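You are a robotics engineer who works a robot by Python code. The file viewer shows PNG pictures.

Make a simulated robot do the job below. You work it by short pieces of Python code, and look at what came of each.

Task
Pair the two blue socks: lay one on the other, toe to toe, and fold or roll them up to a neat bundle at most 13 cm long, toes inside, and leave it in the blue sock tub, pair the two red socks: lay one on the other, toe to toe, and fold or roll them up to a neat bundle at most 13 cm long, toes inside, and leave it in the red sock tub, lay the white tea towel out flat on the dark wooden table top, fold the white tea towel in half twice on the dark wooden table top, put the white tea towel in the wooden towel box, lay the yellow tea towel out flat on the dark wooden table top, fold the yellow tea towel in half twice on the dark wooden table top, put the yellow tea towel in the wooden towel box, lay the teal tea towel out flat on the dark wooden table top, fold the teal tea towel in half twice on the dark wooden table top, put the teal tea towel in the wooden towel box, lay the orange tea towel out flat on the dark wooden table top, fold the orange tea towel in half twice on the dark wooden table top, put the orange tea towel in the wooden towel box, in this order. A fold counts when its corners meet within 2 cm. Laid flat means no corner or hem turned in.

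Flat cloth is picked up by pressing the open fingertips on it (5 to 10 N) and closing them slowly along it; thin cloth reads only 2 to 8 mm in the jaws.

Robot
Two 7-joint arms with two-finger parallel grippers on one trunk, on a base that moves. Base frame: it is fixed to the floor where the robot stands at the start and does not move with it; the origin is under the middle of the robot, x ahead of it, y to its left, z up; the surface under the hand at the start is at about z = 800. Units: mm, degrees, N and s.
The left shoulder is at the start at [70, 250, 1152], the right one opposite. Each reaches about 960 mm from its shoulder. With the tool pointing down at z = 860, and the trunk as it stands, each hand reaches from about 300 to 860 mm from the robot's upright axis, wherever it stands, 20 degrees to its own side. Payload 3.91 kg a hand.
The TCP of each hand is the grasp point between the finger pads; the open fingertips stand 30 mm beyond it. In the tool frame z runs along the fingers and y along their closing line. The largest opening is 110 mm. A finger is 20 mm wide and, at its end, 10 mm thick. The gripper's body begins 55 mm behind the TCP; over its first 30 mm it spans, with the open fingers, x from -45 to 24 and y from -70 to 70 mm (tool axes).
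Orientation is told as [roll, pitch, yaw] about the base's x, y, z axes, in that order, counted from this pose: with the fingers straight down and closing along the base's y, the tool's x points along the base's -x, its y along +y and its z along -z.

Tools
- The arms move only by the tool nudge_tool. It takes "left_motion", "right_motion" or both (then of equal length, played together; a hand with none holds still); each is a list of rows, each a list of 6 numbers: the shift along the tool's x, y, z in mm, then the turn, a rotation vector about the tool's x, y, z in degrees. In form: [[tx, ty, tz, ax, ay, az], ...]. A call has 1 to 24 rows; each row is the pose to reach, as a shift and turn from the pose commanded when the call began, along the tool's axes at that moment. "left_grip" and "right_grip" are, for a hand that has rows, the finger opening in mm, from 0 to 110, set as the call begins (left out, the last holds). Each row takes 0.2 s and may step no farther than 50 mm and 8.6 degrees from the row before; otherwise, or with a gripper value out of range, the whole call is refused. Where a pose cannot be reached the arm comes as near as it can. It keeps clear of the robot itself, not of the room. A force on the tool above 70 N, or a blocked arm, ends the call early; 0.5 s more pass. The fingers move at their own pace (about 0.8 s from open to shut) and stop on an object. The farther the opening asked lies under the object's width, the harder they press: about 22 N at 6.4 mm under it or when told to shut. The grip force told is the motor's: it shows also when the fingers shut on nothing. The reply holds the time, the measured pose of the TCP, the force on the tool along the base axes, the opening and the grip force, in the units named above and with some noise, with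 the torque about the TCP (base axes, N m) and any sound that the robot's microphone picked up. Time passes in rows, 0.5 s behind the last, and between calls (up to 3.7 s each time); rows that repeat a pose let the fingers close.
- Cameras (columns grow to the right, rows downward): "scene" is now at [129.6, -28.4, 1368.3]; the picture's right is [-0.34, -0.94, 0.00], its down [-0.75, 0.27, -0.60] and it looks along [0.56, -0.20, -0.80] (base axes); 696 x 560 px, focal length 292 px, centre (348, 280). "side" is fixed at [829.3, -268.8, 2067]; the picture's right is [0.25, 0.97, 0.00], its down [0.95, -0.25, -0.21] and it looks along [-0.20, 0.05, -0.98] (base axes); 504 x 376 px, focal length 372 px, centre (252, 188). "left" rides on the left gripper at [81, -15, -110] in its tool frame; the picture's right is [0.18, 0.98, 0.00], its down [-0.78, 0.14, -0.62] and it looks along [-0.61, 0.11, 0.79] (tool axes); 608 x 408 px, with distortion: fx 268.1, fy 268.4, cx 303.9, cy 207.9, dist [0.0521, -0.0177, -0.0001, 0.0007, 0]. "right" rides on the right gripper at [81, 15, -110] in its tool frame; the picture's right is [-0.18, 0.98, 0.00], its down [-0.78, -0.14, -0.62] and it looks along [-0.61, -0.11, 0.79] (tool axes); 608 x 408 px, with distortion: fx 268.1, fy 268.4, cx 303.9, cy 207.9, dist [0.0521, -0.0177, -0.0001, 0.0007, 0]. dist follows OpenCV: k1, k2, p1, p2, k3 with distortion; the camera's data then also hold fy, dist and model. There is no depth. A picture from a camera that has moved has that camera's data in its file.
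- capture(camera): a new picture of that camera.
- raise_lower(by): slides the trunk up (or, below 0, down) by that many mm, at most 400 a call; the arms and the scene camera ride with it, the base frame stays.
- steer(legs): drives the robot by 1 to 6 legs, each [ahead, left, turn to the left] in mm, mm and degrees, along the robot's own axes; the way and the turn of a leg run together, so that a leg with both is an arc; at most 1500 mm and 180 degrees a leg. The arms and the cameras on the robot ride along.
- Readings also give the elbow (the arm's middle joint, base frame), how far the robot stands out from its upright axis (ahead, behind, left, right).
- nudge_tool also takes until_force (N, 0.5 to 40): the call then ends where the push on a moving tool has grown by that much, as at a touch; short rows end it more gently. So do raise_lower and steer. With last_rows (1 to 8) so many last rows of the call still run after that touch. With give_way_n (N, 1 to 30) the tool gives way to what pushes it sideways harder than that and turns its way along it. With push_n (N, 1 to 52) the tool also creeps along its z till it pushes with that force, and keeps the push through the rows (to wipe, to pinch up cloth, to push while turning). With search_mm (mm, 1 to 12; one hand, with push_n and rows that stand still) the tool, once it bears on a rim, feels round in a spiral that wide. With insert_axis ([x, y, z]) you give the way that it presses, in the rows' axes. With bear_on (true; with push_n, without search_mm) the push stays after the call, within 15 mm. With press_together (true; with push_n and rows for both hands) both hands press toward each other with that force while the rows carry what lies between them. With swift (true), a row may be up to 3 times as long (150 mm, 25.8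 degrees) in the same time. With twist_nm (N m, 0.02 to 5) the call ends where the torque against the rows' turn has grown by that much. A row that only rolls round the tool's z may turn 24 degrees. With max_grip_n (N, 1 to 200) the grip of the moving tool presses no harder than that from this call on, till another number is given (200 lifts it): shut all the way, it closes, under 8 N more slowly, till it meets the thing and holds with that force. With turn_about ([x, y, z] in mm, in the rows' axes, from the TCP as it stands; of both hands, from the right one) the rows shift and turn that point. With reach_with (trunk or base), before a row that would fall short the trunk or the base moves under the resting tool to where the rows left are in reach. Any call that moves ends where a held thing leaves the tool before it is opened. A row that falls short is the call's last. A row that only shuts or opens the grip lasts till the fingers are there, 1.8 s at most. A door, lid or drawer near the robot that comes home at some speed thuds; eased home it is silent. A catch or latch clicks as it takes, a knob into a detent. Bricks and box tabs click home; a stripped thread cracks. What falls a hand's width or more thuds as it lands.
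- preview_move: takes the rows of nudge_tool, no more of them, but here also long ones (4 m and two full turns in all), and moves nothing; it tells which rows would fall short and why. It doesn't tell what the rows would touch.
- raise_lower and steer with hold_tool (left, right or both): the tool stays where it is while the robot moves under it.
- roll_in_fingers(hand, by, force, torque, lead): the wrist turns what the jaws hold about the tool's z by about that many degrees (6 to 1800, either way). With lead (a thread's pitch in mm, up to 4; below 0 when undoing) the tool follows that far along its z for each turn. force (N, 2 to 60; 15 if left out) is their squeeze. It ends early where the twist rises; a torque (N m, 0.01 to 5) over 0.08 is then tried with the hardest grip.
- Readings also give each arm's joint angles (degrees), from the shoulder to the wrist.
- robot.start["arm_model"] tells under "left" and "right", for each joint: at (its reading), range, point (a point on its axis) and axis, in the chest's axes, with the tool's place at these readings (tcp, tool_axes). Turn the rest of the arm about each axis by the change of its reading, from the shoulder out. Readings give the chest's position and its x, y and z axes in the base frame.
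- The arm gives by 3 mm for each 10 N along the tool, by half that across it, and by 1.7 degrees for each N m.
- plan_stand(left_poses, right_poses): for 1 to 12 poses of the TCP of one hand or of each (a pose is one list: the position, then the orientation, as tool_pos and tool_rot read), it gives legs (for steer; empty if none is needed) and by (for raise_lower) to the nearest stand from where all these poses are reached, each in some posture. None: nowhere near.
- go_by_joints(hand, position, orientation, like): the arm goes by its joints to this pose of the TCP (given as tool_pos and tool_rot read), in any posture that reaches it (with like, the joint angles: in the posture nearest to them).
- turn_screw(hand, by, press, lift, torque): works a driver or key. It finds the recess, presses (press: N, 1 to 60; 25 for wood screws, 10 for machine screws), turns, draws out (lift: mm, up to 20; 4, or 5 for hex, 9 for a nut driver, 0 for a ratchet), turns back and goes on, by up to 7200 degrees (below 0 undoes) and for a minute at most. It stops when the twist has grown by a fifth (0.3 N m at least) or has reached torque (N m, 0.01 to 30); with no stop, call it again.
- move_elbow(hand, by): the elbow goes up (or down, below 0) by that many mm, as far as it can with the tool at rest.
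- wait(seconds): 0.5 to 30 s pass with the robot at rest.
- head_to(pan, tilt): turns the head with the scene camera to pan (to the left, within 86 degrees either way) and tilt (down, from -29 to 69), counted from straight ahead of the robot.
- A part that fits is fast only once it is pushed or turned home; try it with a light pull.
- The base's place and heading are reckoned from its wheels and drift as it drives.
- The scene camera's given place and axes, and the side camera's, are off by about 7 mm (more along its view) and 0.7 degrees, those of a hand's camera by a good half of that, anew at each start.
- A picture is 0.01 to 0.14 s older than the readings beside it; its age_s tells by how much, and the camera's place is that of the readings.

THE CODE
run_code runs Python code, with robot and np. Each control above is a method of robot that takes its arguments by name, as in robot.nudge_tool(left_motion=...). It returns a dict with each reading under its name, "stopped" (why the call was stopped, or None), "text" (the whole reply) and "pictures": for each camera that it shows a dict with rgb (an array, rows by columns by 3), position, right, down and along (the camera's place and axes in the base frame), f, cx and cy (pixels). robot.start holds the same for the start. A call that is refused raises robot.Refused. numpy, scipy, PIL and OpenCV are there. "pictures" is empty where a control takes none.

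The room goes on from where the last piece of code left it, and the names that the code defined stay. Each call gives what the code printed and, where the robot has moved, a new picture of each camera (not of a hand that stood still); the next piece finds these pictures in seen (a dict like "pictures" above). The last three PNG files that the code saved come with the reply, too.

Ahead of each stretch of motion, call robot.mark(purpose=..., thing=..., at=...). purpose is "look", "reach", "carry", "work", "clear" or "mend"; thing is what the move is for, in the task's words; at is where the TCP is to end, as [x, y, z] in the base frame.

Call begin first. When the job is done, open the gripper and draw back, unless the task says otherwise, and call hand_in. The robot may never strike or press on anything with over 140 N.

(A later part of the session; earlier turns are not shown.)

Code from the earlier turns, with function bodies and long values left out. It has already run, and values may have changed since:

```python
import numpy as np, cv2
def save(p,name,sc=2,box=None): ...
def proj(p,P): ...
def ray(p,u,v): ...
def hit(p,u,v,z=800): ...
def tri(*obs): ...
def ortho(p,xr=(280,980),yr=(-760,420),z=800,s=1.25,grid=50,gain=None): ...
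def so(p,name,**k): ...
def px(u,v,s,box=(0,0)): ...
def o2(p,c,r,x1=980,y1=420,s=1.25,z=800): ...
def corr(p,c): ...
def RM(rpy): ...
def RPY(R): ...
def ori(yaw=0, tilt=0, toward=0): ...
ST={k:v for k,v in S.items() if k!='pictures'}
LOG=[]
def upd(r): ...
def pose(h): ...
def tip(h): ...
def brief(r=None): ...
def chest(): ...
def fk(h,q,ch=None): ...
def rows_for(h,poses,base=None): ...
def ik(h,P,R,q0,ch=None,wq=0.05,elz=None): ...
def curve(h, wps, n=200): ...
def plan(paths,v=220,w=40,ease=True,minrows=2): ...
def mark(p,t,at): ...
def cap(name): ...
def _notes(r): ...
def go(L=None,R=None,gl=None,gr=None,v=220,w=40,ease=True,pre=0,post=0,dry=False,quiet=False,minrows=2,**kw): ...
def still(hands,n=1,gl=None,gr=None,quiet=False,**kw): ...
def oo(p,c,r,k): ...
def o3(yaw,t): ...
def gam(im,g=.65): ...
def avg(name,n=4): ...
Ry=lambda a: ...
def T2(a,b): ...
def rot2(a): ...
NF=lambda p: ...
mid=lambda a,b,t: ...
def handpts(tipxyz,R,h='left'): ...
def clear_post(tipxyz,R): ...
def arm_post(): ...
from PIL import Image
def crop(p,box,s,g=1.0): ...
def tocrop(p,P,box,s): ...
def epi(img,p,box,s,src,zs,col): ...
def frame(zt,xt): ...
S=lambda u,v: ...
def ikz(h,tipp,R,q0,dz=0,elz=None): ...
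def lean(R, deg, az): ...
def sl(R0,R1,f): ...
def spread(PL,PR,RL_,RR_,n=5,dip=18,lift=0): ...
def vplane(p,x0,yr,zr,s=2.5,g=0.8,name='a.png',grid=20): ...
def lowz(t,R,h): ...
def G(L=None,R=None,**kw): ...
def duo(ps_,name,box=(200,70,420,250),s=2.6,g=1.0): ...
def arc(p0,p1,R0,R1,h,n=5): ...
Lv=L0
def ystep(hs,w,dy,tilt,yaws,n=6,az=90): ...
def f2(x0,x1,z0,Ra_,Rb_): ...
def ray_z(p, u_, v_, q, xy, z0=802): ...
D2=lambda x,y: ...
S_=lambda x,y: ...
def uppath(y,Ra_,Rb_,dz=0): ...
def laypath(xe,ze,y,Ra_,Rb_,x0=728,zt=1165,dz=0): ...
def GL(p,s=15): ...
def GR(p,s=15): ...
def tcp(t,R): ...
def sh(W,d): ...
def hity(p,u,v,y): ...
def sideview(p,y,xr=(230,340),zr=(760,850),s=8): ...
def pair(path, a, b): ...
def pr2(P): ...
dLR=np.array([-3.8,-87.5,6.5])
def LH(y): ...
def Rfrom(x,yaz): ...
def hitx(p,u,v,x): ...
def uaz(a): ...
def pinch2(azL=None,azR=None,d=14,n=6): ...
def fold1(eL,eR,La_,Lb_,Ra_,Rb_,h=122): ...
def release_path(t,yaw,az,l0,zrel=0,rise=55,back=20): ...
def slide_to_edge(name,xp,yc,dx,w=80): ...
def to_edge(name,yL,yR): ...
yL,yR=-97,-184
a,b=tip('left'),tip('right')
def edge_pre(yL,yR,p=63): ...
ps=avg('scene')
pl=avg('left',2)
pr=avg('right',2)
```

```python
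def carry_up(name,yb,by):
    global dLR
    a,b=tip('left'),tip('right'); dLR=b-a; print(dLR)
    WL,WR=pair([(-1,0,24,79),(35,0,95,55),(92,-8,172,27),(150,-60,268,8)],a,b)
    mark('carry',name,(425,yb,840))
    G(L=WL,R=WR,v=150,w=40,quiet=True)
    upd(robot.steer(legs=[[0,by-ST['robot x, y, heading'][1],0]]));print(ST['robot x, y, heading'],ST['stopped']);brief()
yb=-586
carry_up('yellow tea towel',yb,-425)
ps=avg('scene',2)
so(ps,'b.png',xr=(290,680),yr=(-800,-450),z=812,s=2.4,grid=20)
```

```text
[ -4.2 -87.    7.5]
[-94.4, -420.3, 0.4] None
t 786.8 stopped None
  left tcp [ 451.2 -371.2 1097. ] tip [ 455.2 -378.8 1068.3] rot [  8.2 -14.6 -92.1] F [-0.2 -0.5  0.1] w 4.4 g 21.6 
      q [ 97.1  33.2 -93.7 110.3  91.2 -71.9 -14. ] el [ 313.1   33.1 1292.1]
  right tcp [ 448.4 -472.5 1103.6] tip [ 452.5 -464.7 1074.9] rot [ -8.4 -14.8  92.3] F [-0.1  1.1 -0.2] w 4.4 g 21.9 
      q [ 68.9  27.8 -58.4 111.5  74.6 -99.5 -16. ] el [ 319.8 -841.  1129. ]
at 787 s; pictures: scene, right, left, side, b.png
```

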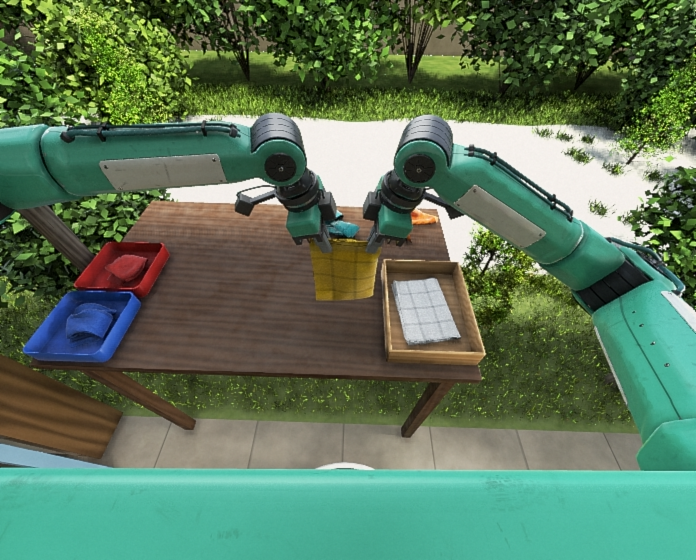

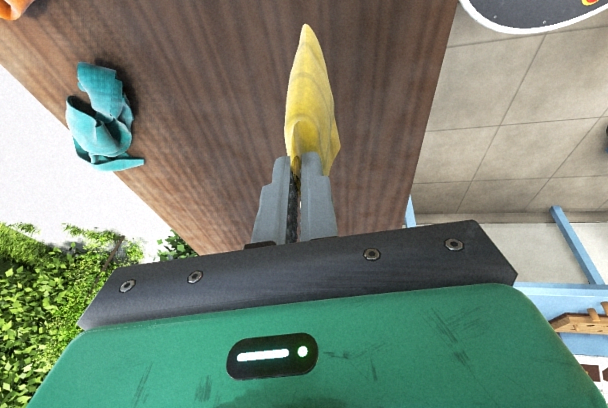

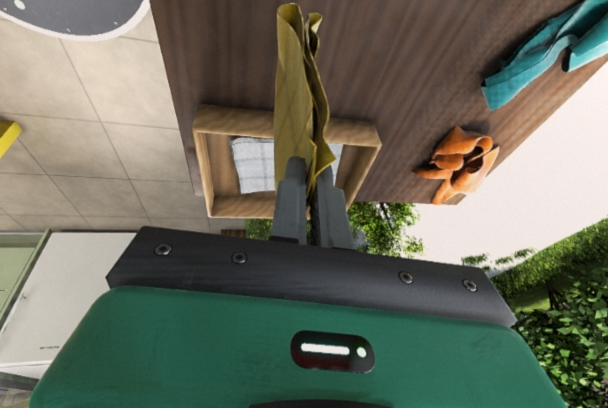

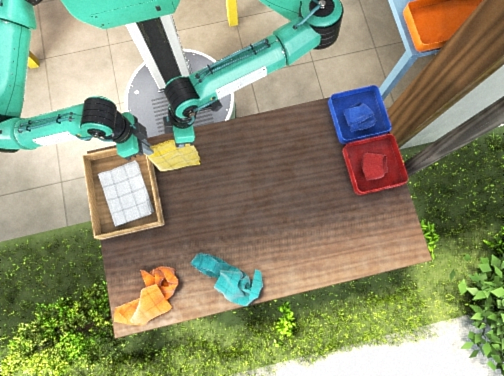

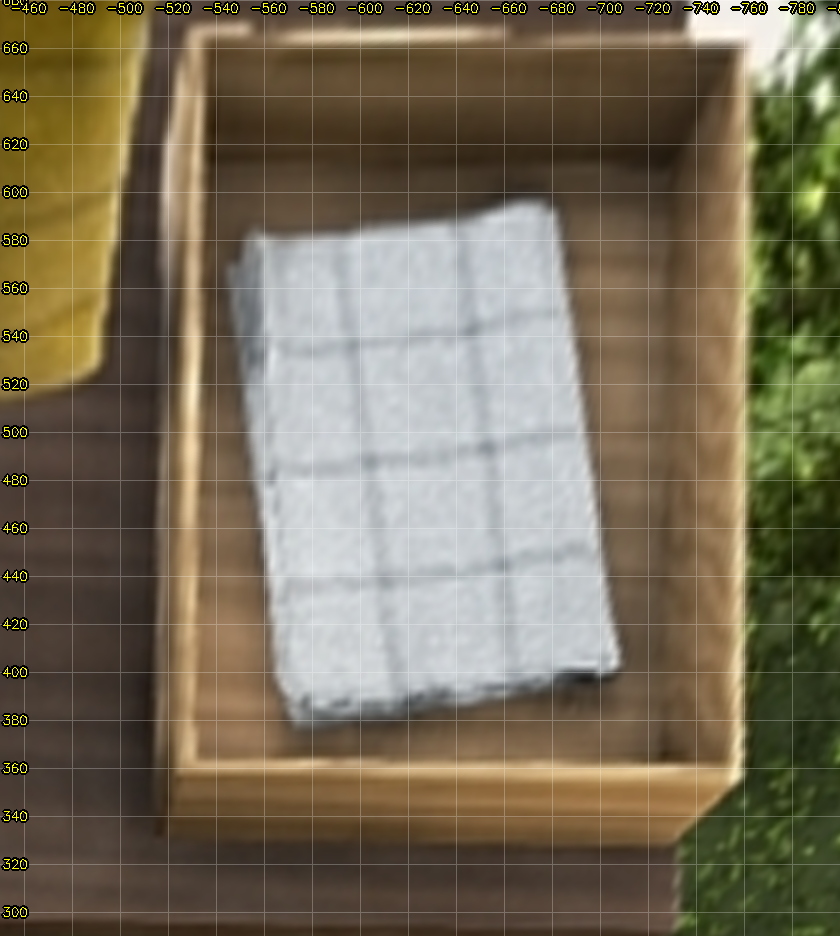

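```python
dLR=np.array([-3.5,-85.5,7.0]); yb=-584
WL,WR=pr2([(558,-545,1068,5),(595,yb,1036,4),(594,yb,993,5),(565,yb,975,10),(523,yb,935,17),(474,yb-1,886,22),(440,yb-2,853,25),(426,yb-3,839,26)])
G(L=WL[:2],R=WR[:2],v=160,quiet=True,post=2)
G(L=WL[2:],R=WR[2:],v=100)
ps=avg('scene',2);pl=avg('left',2);pr=avg('right',2)
Image.fromarray(np.hstack([crop(pl,(220,20,540,260),2.2,0.8),crop(pr,(100,20,420,260),2.2,.9)])).save('b.png')
```

```text
t 794.6 stopped None
  left tcp [ 413.7 -580.3  864.4] tip [ 426.4 -588.   838.3] rot [ 26.8 -13.3 -96.6] F [-0.1 -0.3  0.5] w 4.4 g 21.9 
      q [  80.2   -0.4 -113.5   94.9   45.   -60.3   20.3] el [ 365.1 -190.1 1173.9]
  right tcp [ 410.9 -680.9  871.9] tip [ 423.6 -673.2  845.9] rot [-26.8 -13.4  96.6] F [-0.2  1.1  0.1] w 4.4 g 22.2 
      q [ 31.9  61.9 -57.8 121.5  44.7 -57.7 -34.8] el [   98.  -1015.9  1083.1]
at 795 s; pictures: scene, right, left, side, b.png
```

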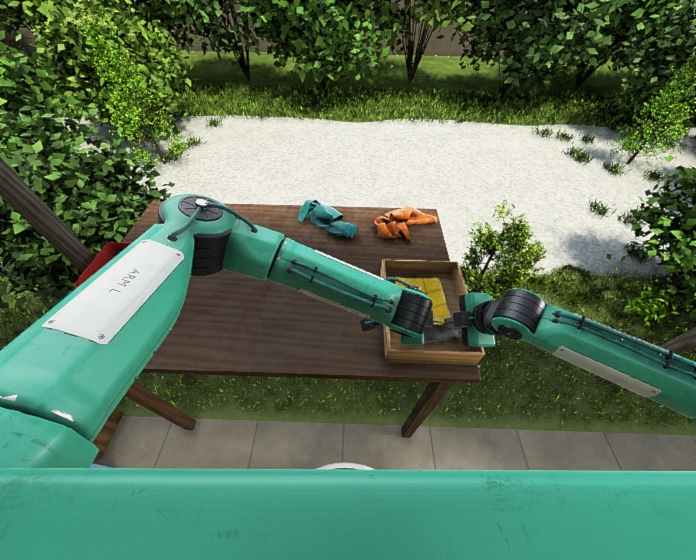

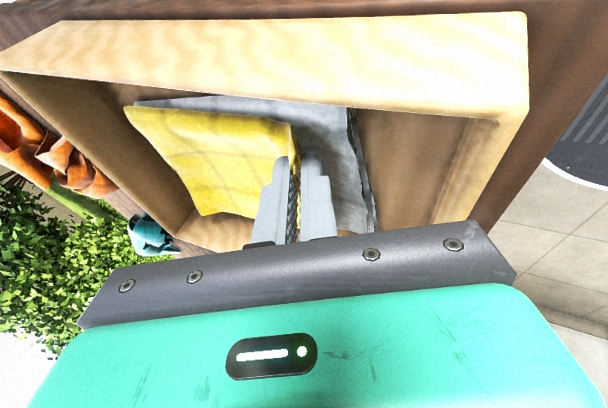

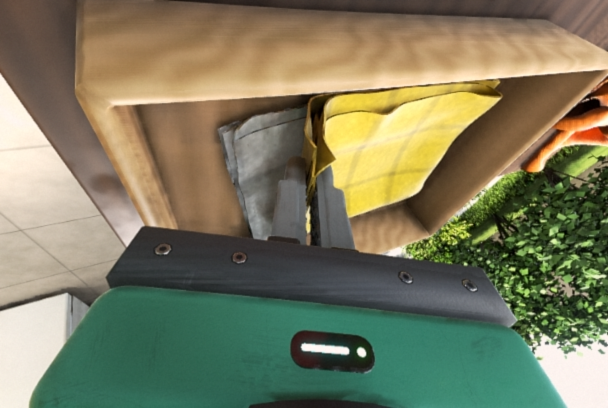

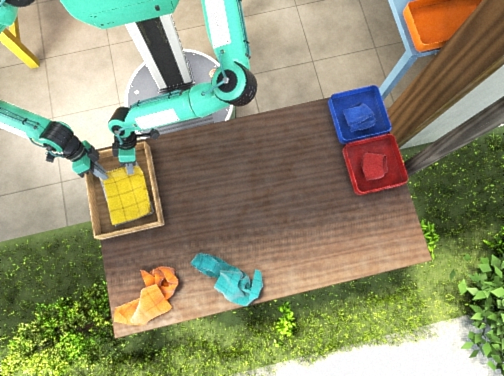

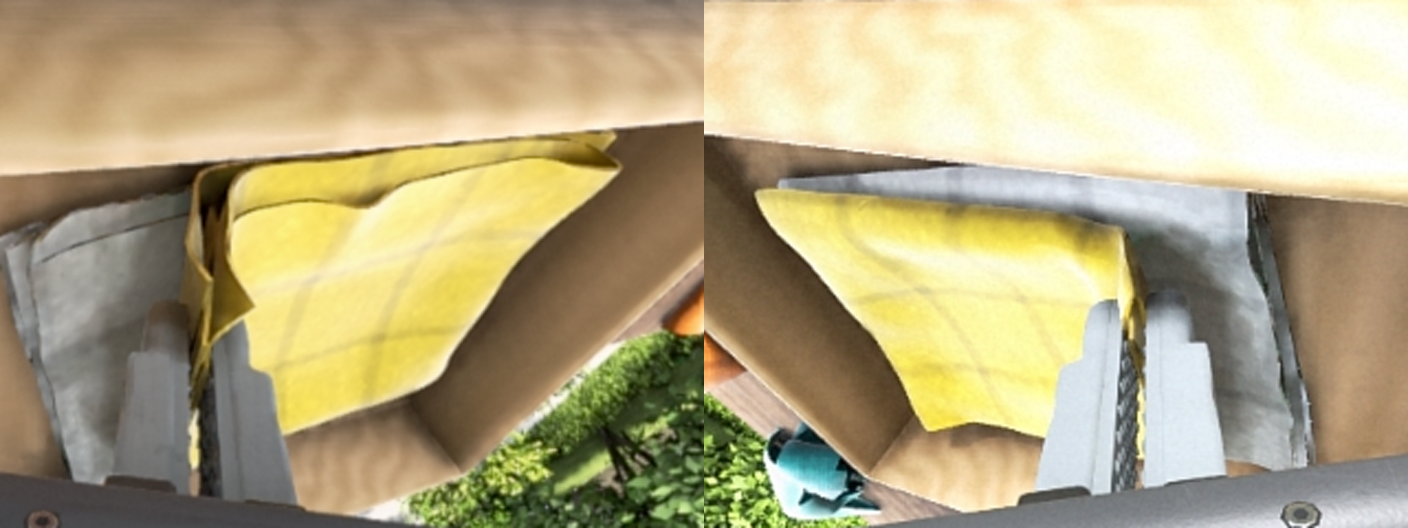

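```python
yb=-588
mark('clear','yellow tea towel',(400,yb,910))
WL,WR=pr2([(418,yb,838,20),(403,yb,838,11),(396,yb,852,4),(400,yb+8,912,2)])
G(L=WL,R=WR,gl=44,gr=44,v=70,w=25,pre=1)
ps=avg('scene');pl=avg('left');pr=avg('right')
so(pl,'a.png',xr=(330,640),yr=(-760,-500),z=815,s=3,grid=20,gain=1.2);Image.fromarray(np.hstack([crop(pl,(240,20,560,240),2.2,1.1),crop(pr,(60,20,380,240),2.2,1.1)])).save('b.png')
```

```text
t 797.6 stopped None
  left tcp [ 399.3 -571.8  941.6] tip [ 400.4 -579.7  912.7] rot [  2.3 -15.3 -90.4] F [-0.4  0.3  0.5] w 44.5 g 0.1 
      q [  85.5    4.  -103.3   93.9   81.5  -61.5    1.4] el [ 370.9 -160.1 1213.9]
  right tcp [ 394.9 -673.3  948.1] tip [ 396.1 -665.4  919.2] rot [ -2.5 -15.3  90.9] F [ 0.   0.4 -0.5] w 44.2 g 0.0 
      q [ 45.6  59.  -55.3 119.2  76.2 -82.1 -37.7] el [  146.2 -1005.   1103.9]
at 798 s; pictures: scene, right, left, side, a.png, b.png
```

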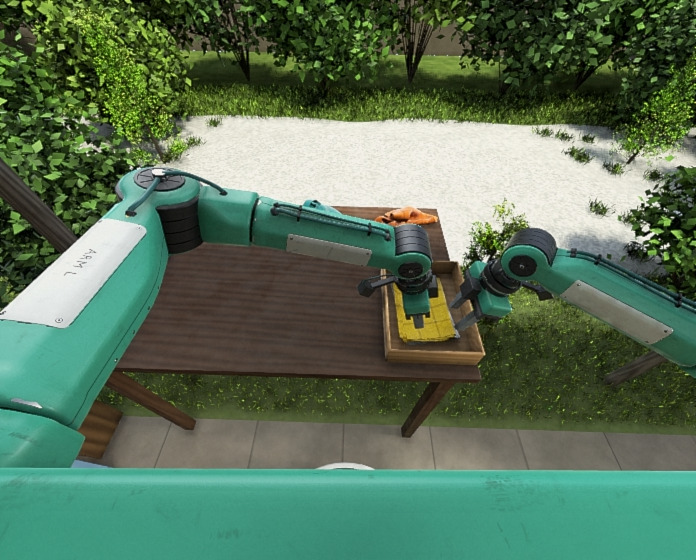

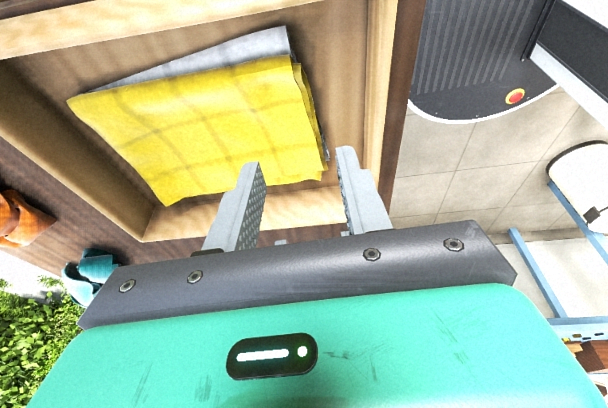

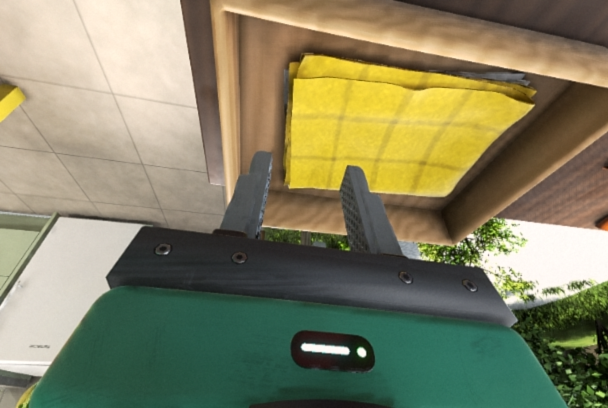

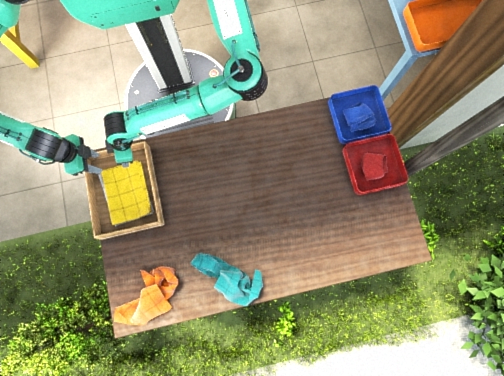

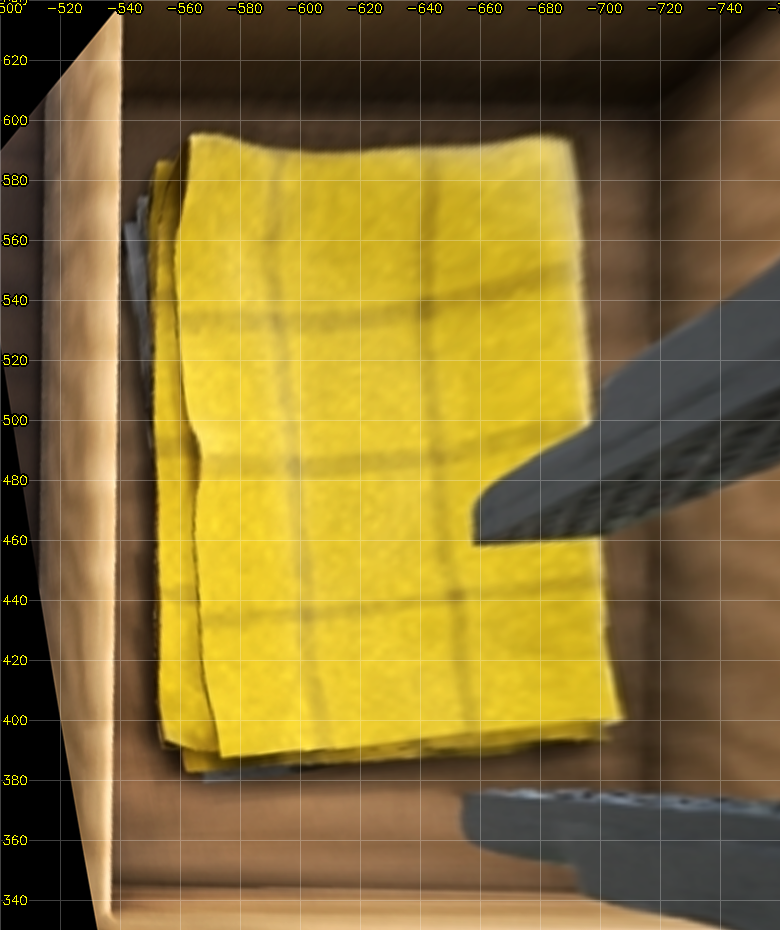

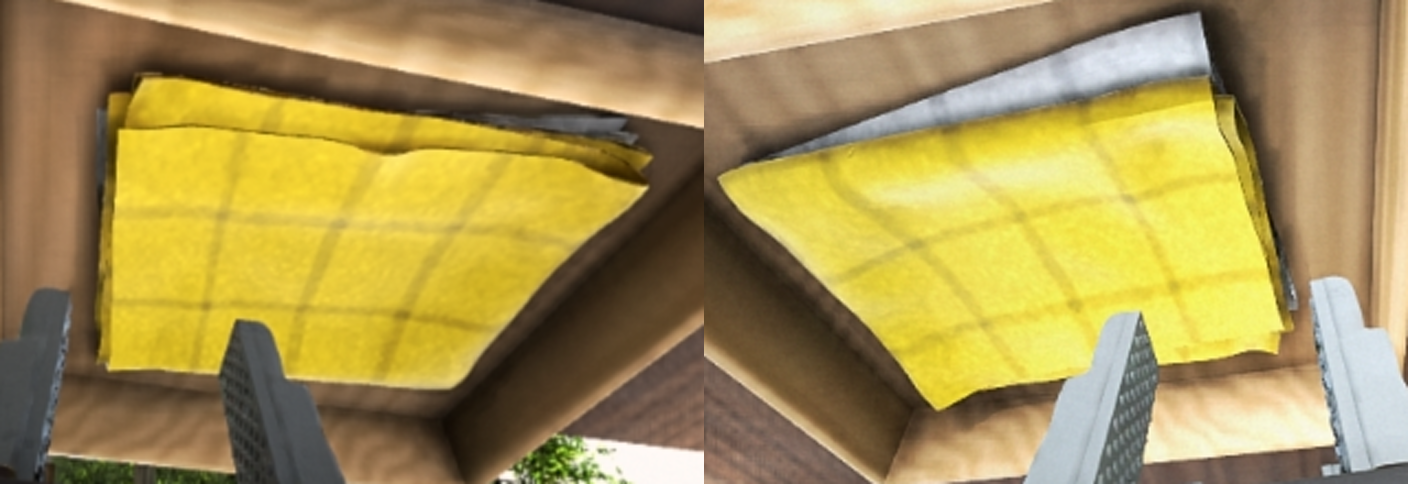

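```python
Image.fromarray(np.hstack([crop(pl,(275,40,325,95),13,1.2),crop(pr,(295,140,345,195),13,1.3)])).save('b.png')
Image.fromarray(crop(ps,(385,320,425,352),20,.9)).save('a.png')
```

```text
at 798 s; pictures: b.png, a.png
```

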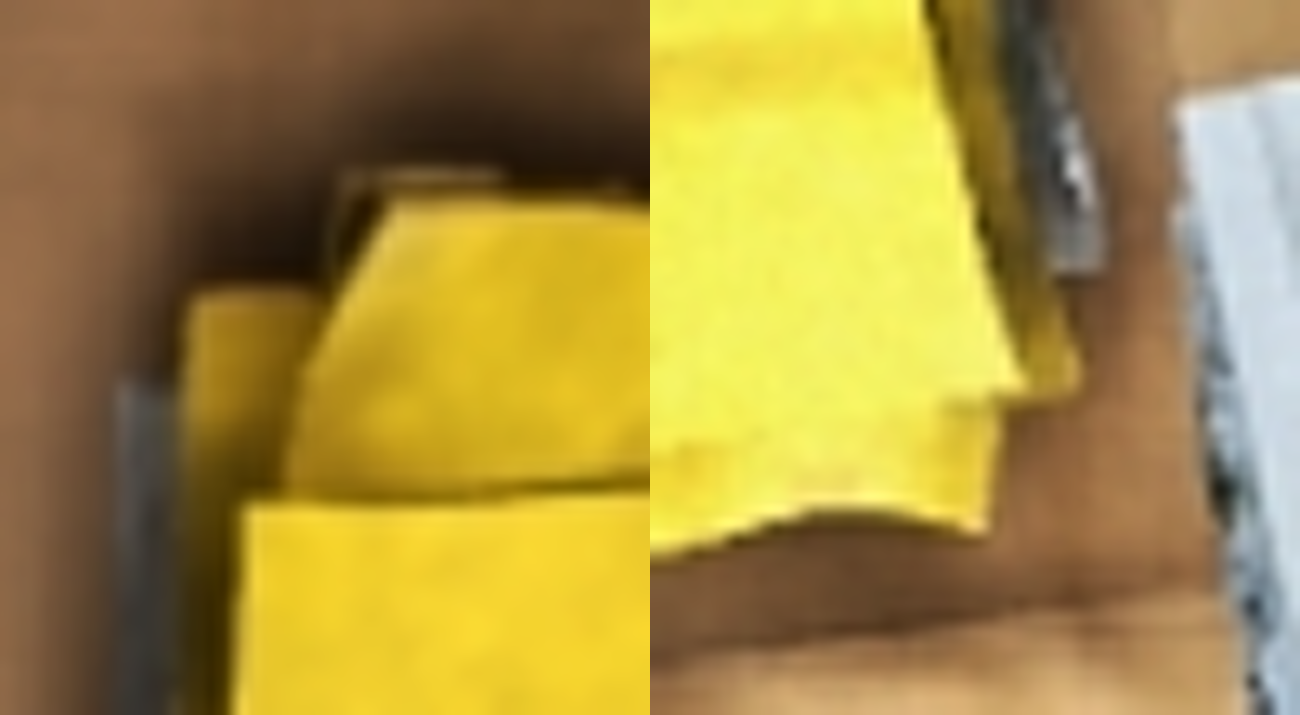

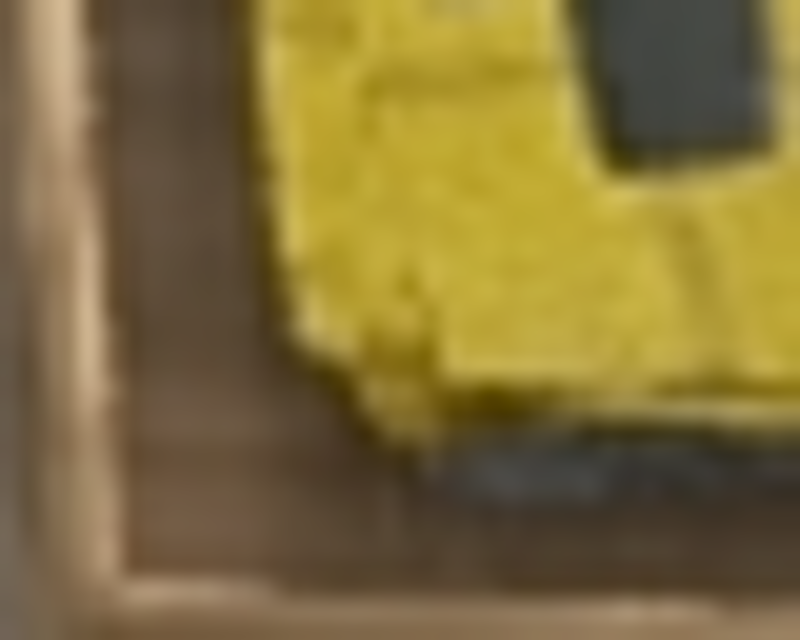

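```python
def px(c,box,s): return (box[0]+c[0]/s-.5,box[1]+c[1]/s-.5)
bl=(275,40);br=(295,140)
pts={'top':((243,507),(1027-650,390)),'third':((392,203),(987-650,535)),'second':((190,295),(1083-650,393)),'white':((115,385),(1105-650,272))}
Q={}
for k_,(l,r_) in pts.items():
    Q[k_],e=tri((pl,*px(l,bl,13)),(pr,*px(r_,br,13)));print(k_,Q[k_].round(1),np.round(e,1))
for z in (808,812,816,820): print('bottom',hit(pl,*px((338,175),bl,13),z).round(1))
```

```text
top [ 386.9 -566.7  828.5] [0.1 0.1]
third [ 392.4 -549.2  828.1] [0.3 0.3]
second [ 382.6 -558.7  821.9] [0. 0.]
white [ 379.3 -567.1  816.5] [0.3 0.3]
bottom [ 390.7 -557.   808. ]
bottom [ 390.5 -555.3  812. ]
bottom [ 390.3 -553.6  816. ]
bottom [ 390.1 -551.8  820. ]
at 798 s; pictures: none, as the robot has not moved
```

```python
pd=avg('side',10)
so(pd,'a.png',xr=(720,970),yr=(-500,-220),z=815,s=4,grid=50,gain=1.1)
# earlier views of the teal towel from the hands
old=[r for r in LOG[-40:] if r.get('pictures') and 'right' in r['pictures']]
print([(r['time']) for r in old])
ims=[]
for r in old:
    for c in('left','right'):
        if c in r['pictures']:
            p=r['pictures'][c];uv=proj(p,np.array([850,-350,815.]));d=np.linalg.norm(p['position']-[850,-350,815])
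            if 40<uv[0]<570 and 30<uv[1]<225: print(r['time'],c,uv.round(),round(d),p['position'].round())
```

```text
[]
at 798 s; pictures: a.png
```

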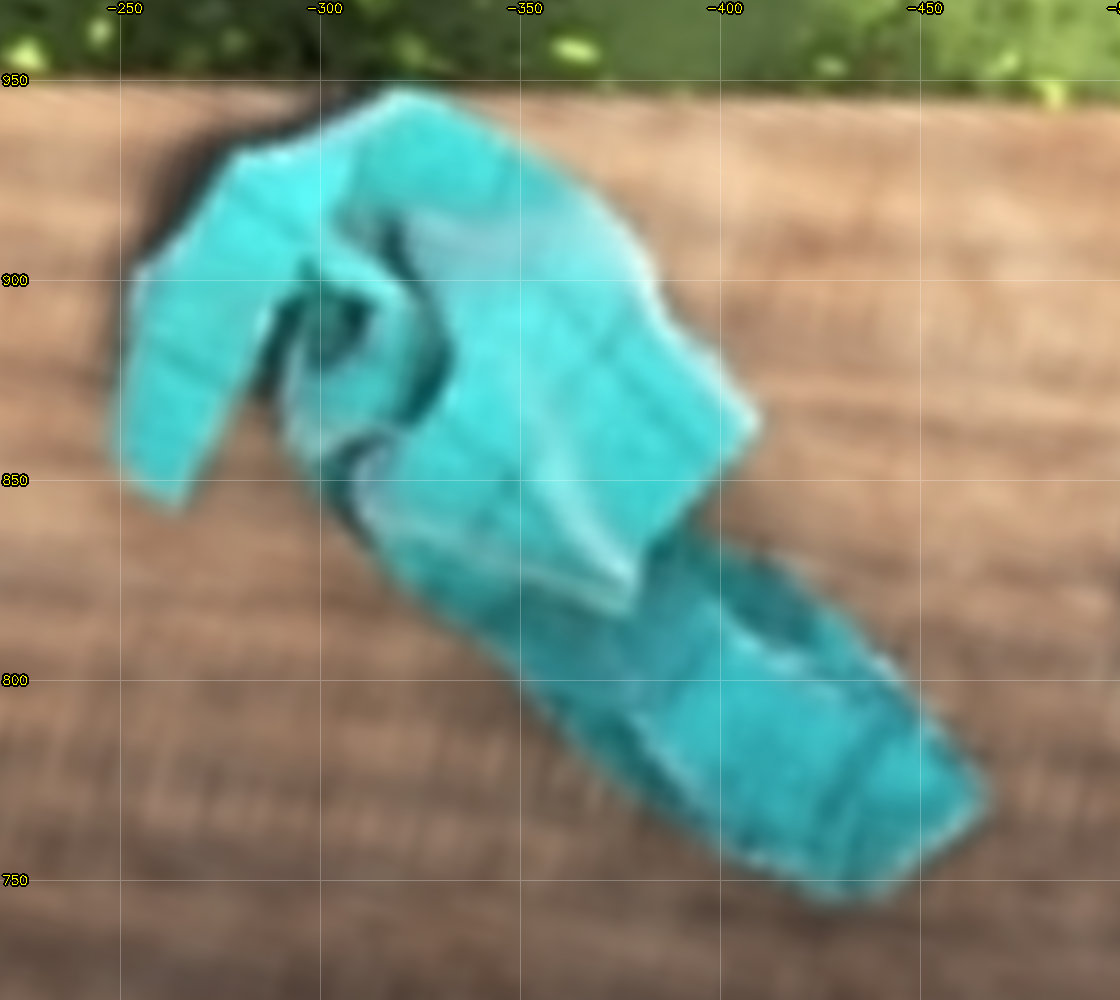

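```python
mark('reach','teal tea towel',(800,-370,900))
upd(robot.steer(legs=[[150,25,0]]));print(ST['robot x, y, heading'],ST['stopped'])
G(L=[((620,-430,965),ori(-60,5,-90)),((745,-300,950),ori(-25,8,0))],R=[((620,-600,960),ori(85,8,90)),((740,-500,940),ori(55,10,50))],gl=34,gr=34,v=200,w=45)
ps=avg('scene');pl=avg('left');pr=avg('right')
save(pl,'a.png',2);save(pr,'b.png',2);save(ps,'c.png',9,(300,205,420,285))
```

```text
[54.6, -398.6, 0.8] None
t 802.3 stopped None
  left tcp [ 741.1 -299.3  979.6] tip [ 745.2 -299.3  949.9] rot [  3.4  -7.1 -25.2] F [-0.2  0.   0.5] w 34.3 g 0.0 
      q [  91.7   22.6 -104.6   81.2   86.5  -72.3   34.3] el [ 499.    -6.9 1257. ]
  right tcp [ 736.8 -503.1  970.3] tip [ 740.2 -499.2  940.7] rot [-1.  -9.8 55. ] F [-0.3  0.1 -0.6] w 34.3 g 0.1 
      q [ 62.1  24.4 -59.9  83.7  61.9 -93.1  -5.2] el [ 463.1 -793.2 1086. ]
at 802 s; pictures: scene, right, left, side, a.png, b.png, c.png
```

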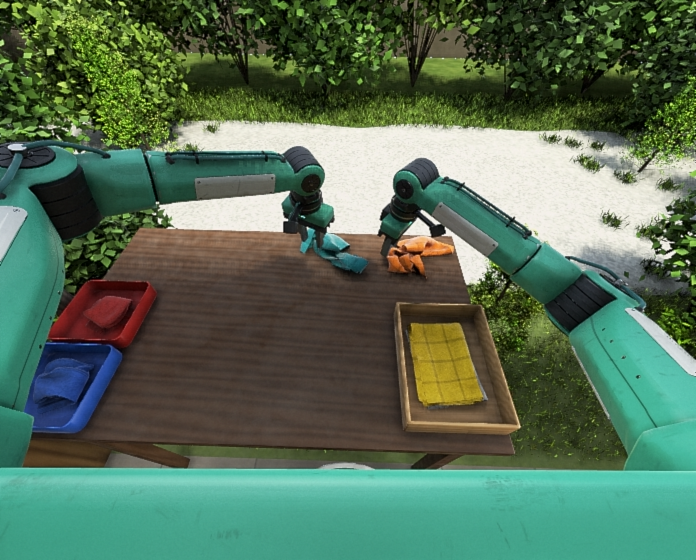

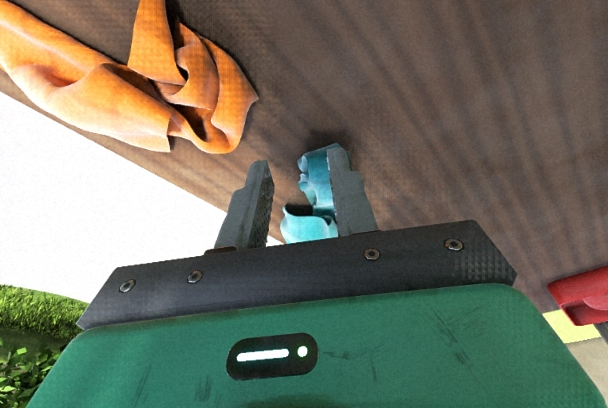

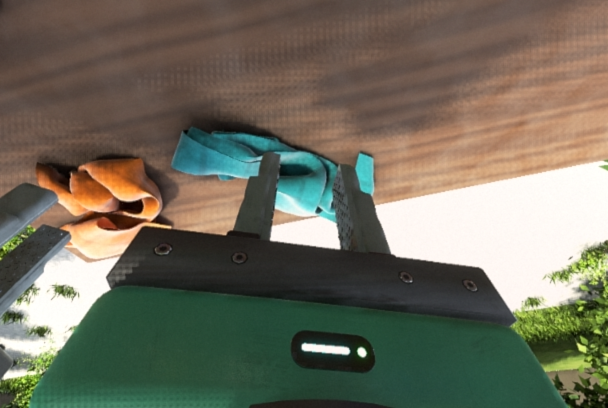

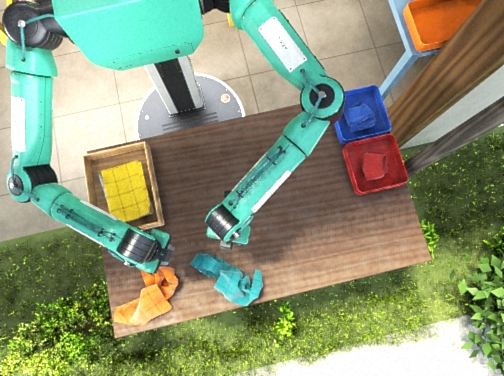

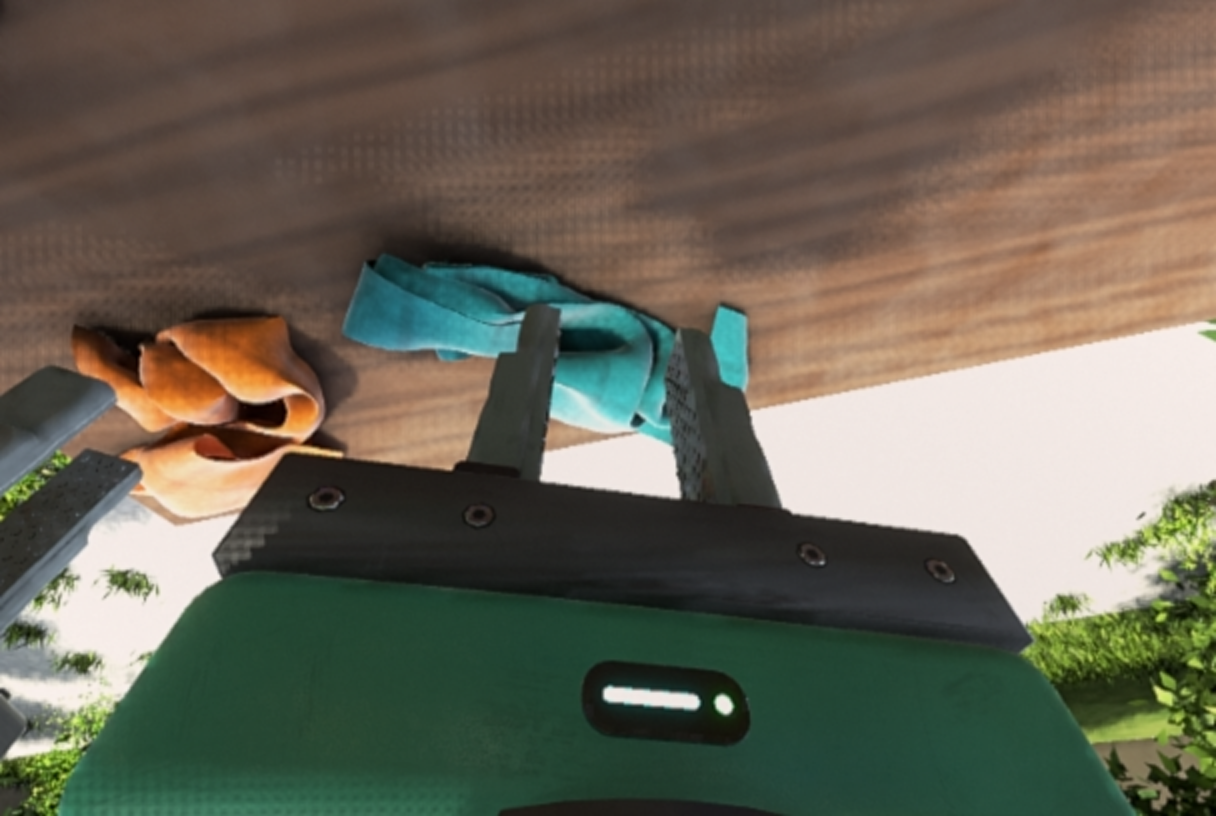

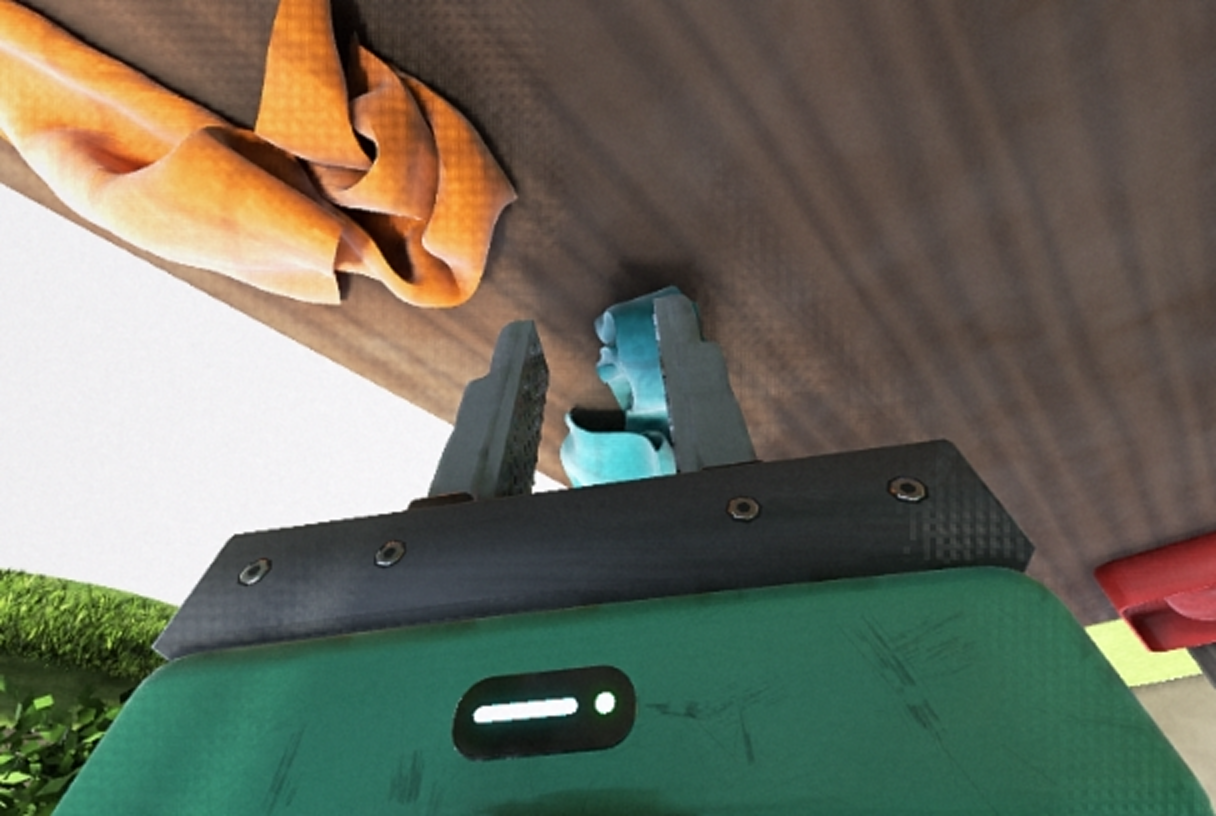

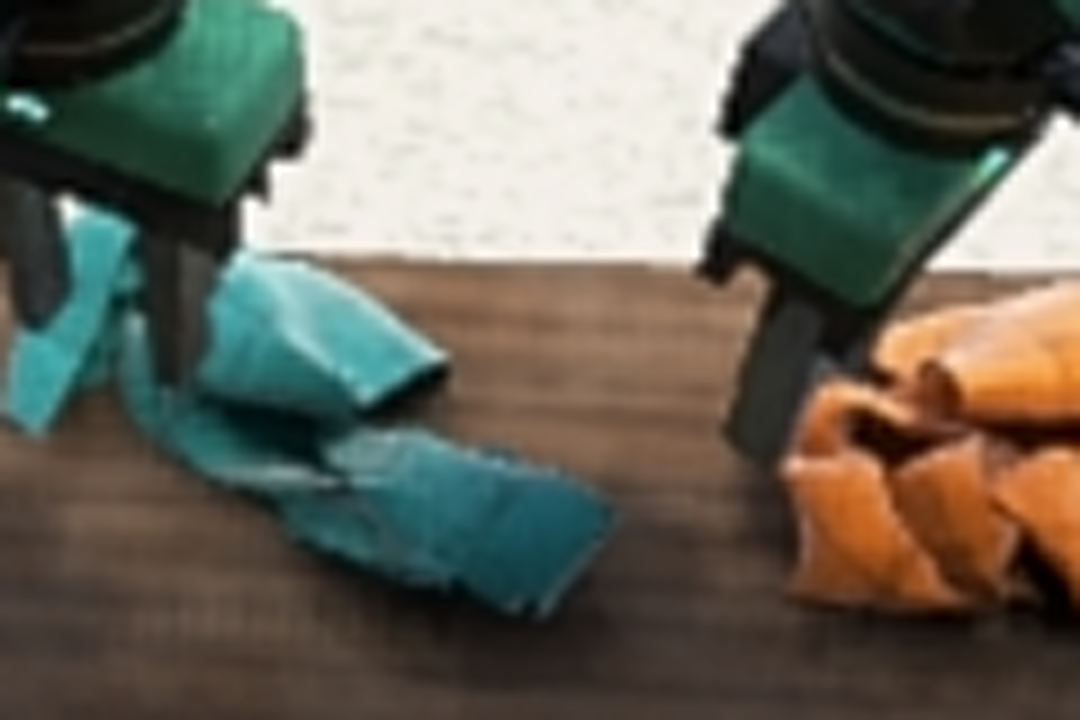

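```python
pl=avg('left',8);pr=avg('right',8)
Image.fromarray(crop(pl,(160,110,390,230),6,.7)).save('a.png')
Image.fromarray(crop(pr,(270,130,360,245),8,.8)).save('b.png')
```

```text
at 802 s; pictures: a.png, b.png
```

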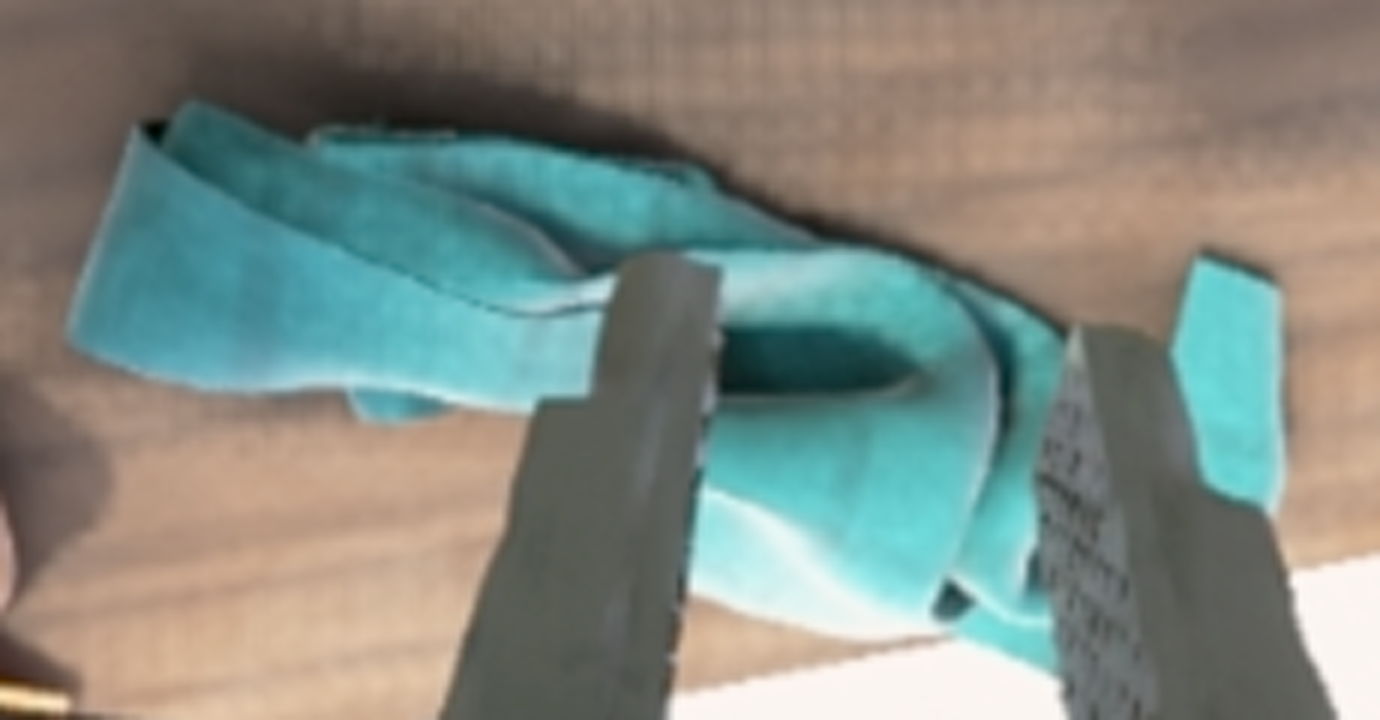

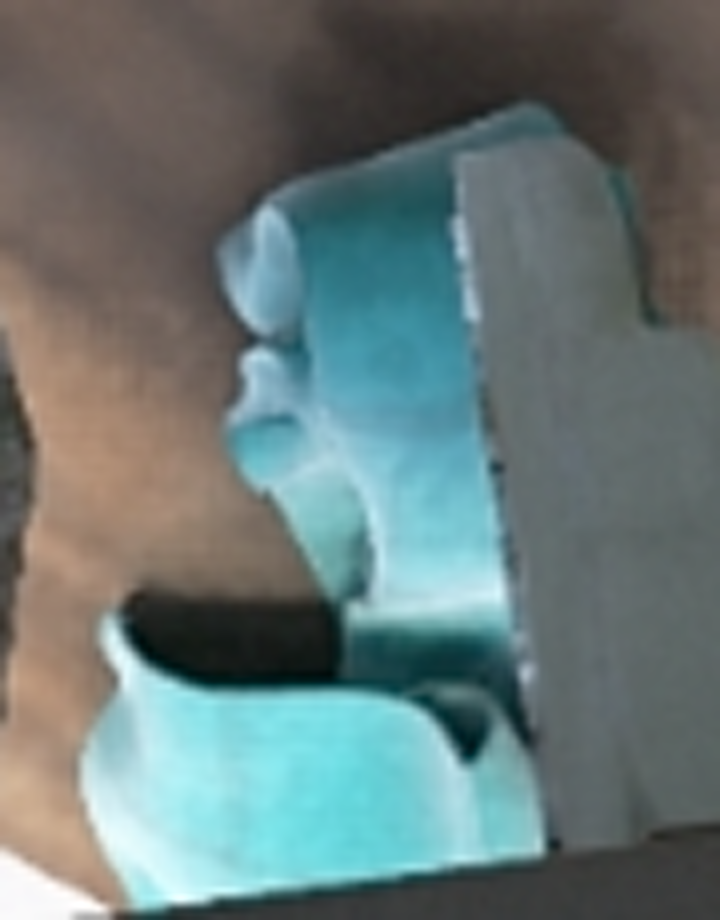

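```python
LT=ori(-78,9,12)
mark('reach','teal tea towel',(850,-263,802))
G(L=[((805,-275,910),ori(-55,9,8)),((840,-264,858),LT)],R=[((680,-545,985),lean(ori(72),30,80)),((605,-575,1020),o3(85,58))],gl=30,gr=46,v=170,w=45)
pl=avg('left',6);ps=avg('scene',4)
Image.fromarray(crop(pl,(230,70,430,230),6,1.0)).save('a.png')
so(pl,'b.png',xr=(810,920),yr=(-320,-210),z=803,s=7,grid=10)
```

```text
t 805.2 stopped None
  left tcp [ 836.5 -265.8  887.4] tip [ 841.1 -264.8  857.8] rot [  9.1   0.1 -78.1] F [-0.1  0.2  0.2] w 30.4 g 0.0 
      q [  82.7   13.1 -106.3   51.5   87.9  -65.7  -37.4] el [ 513.   -71.  1192.9]
  right tcp [ 602.4 -600.5 1034.7] tip [ 604.6 -575.1 1018.8] rot [  0.2 -58.1  84.8] F [0.7 0.2 0.1] w 46.3 g 0.1 
      q [ 32.2  51.8 -30.4 108.7 105.8 -67.7 -52.1] el [ 282.  -953.1 1041.9]
at 805 s; pictures: scene, right, left, side, a.png, b.png
```

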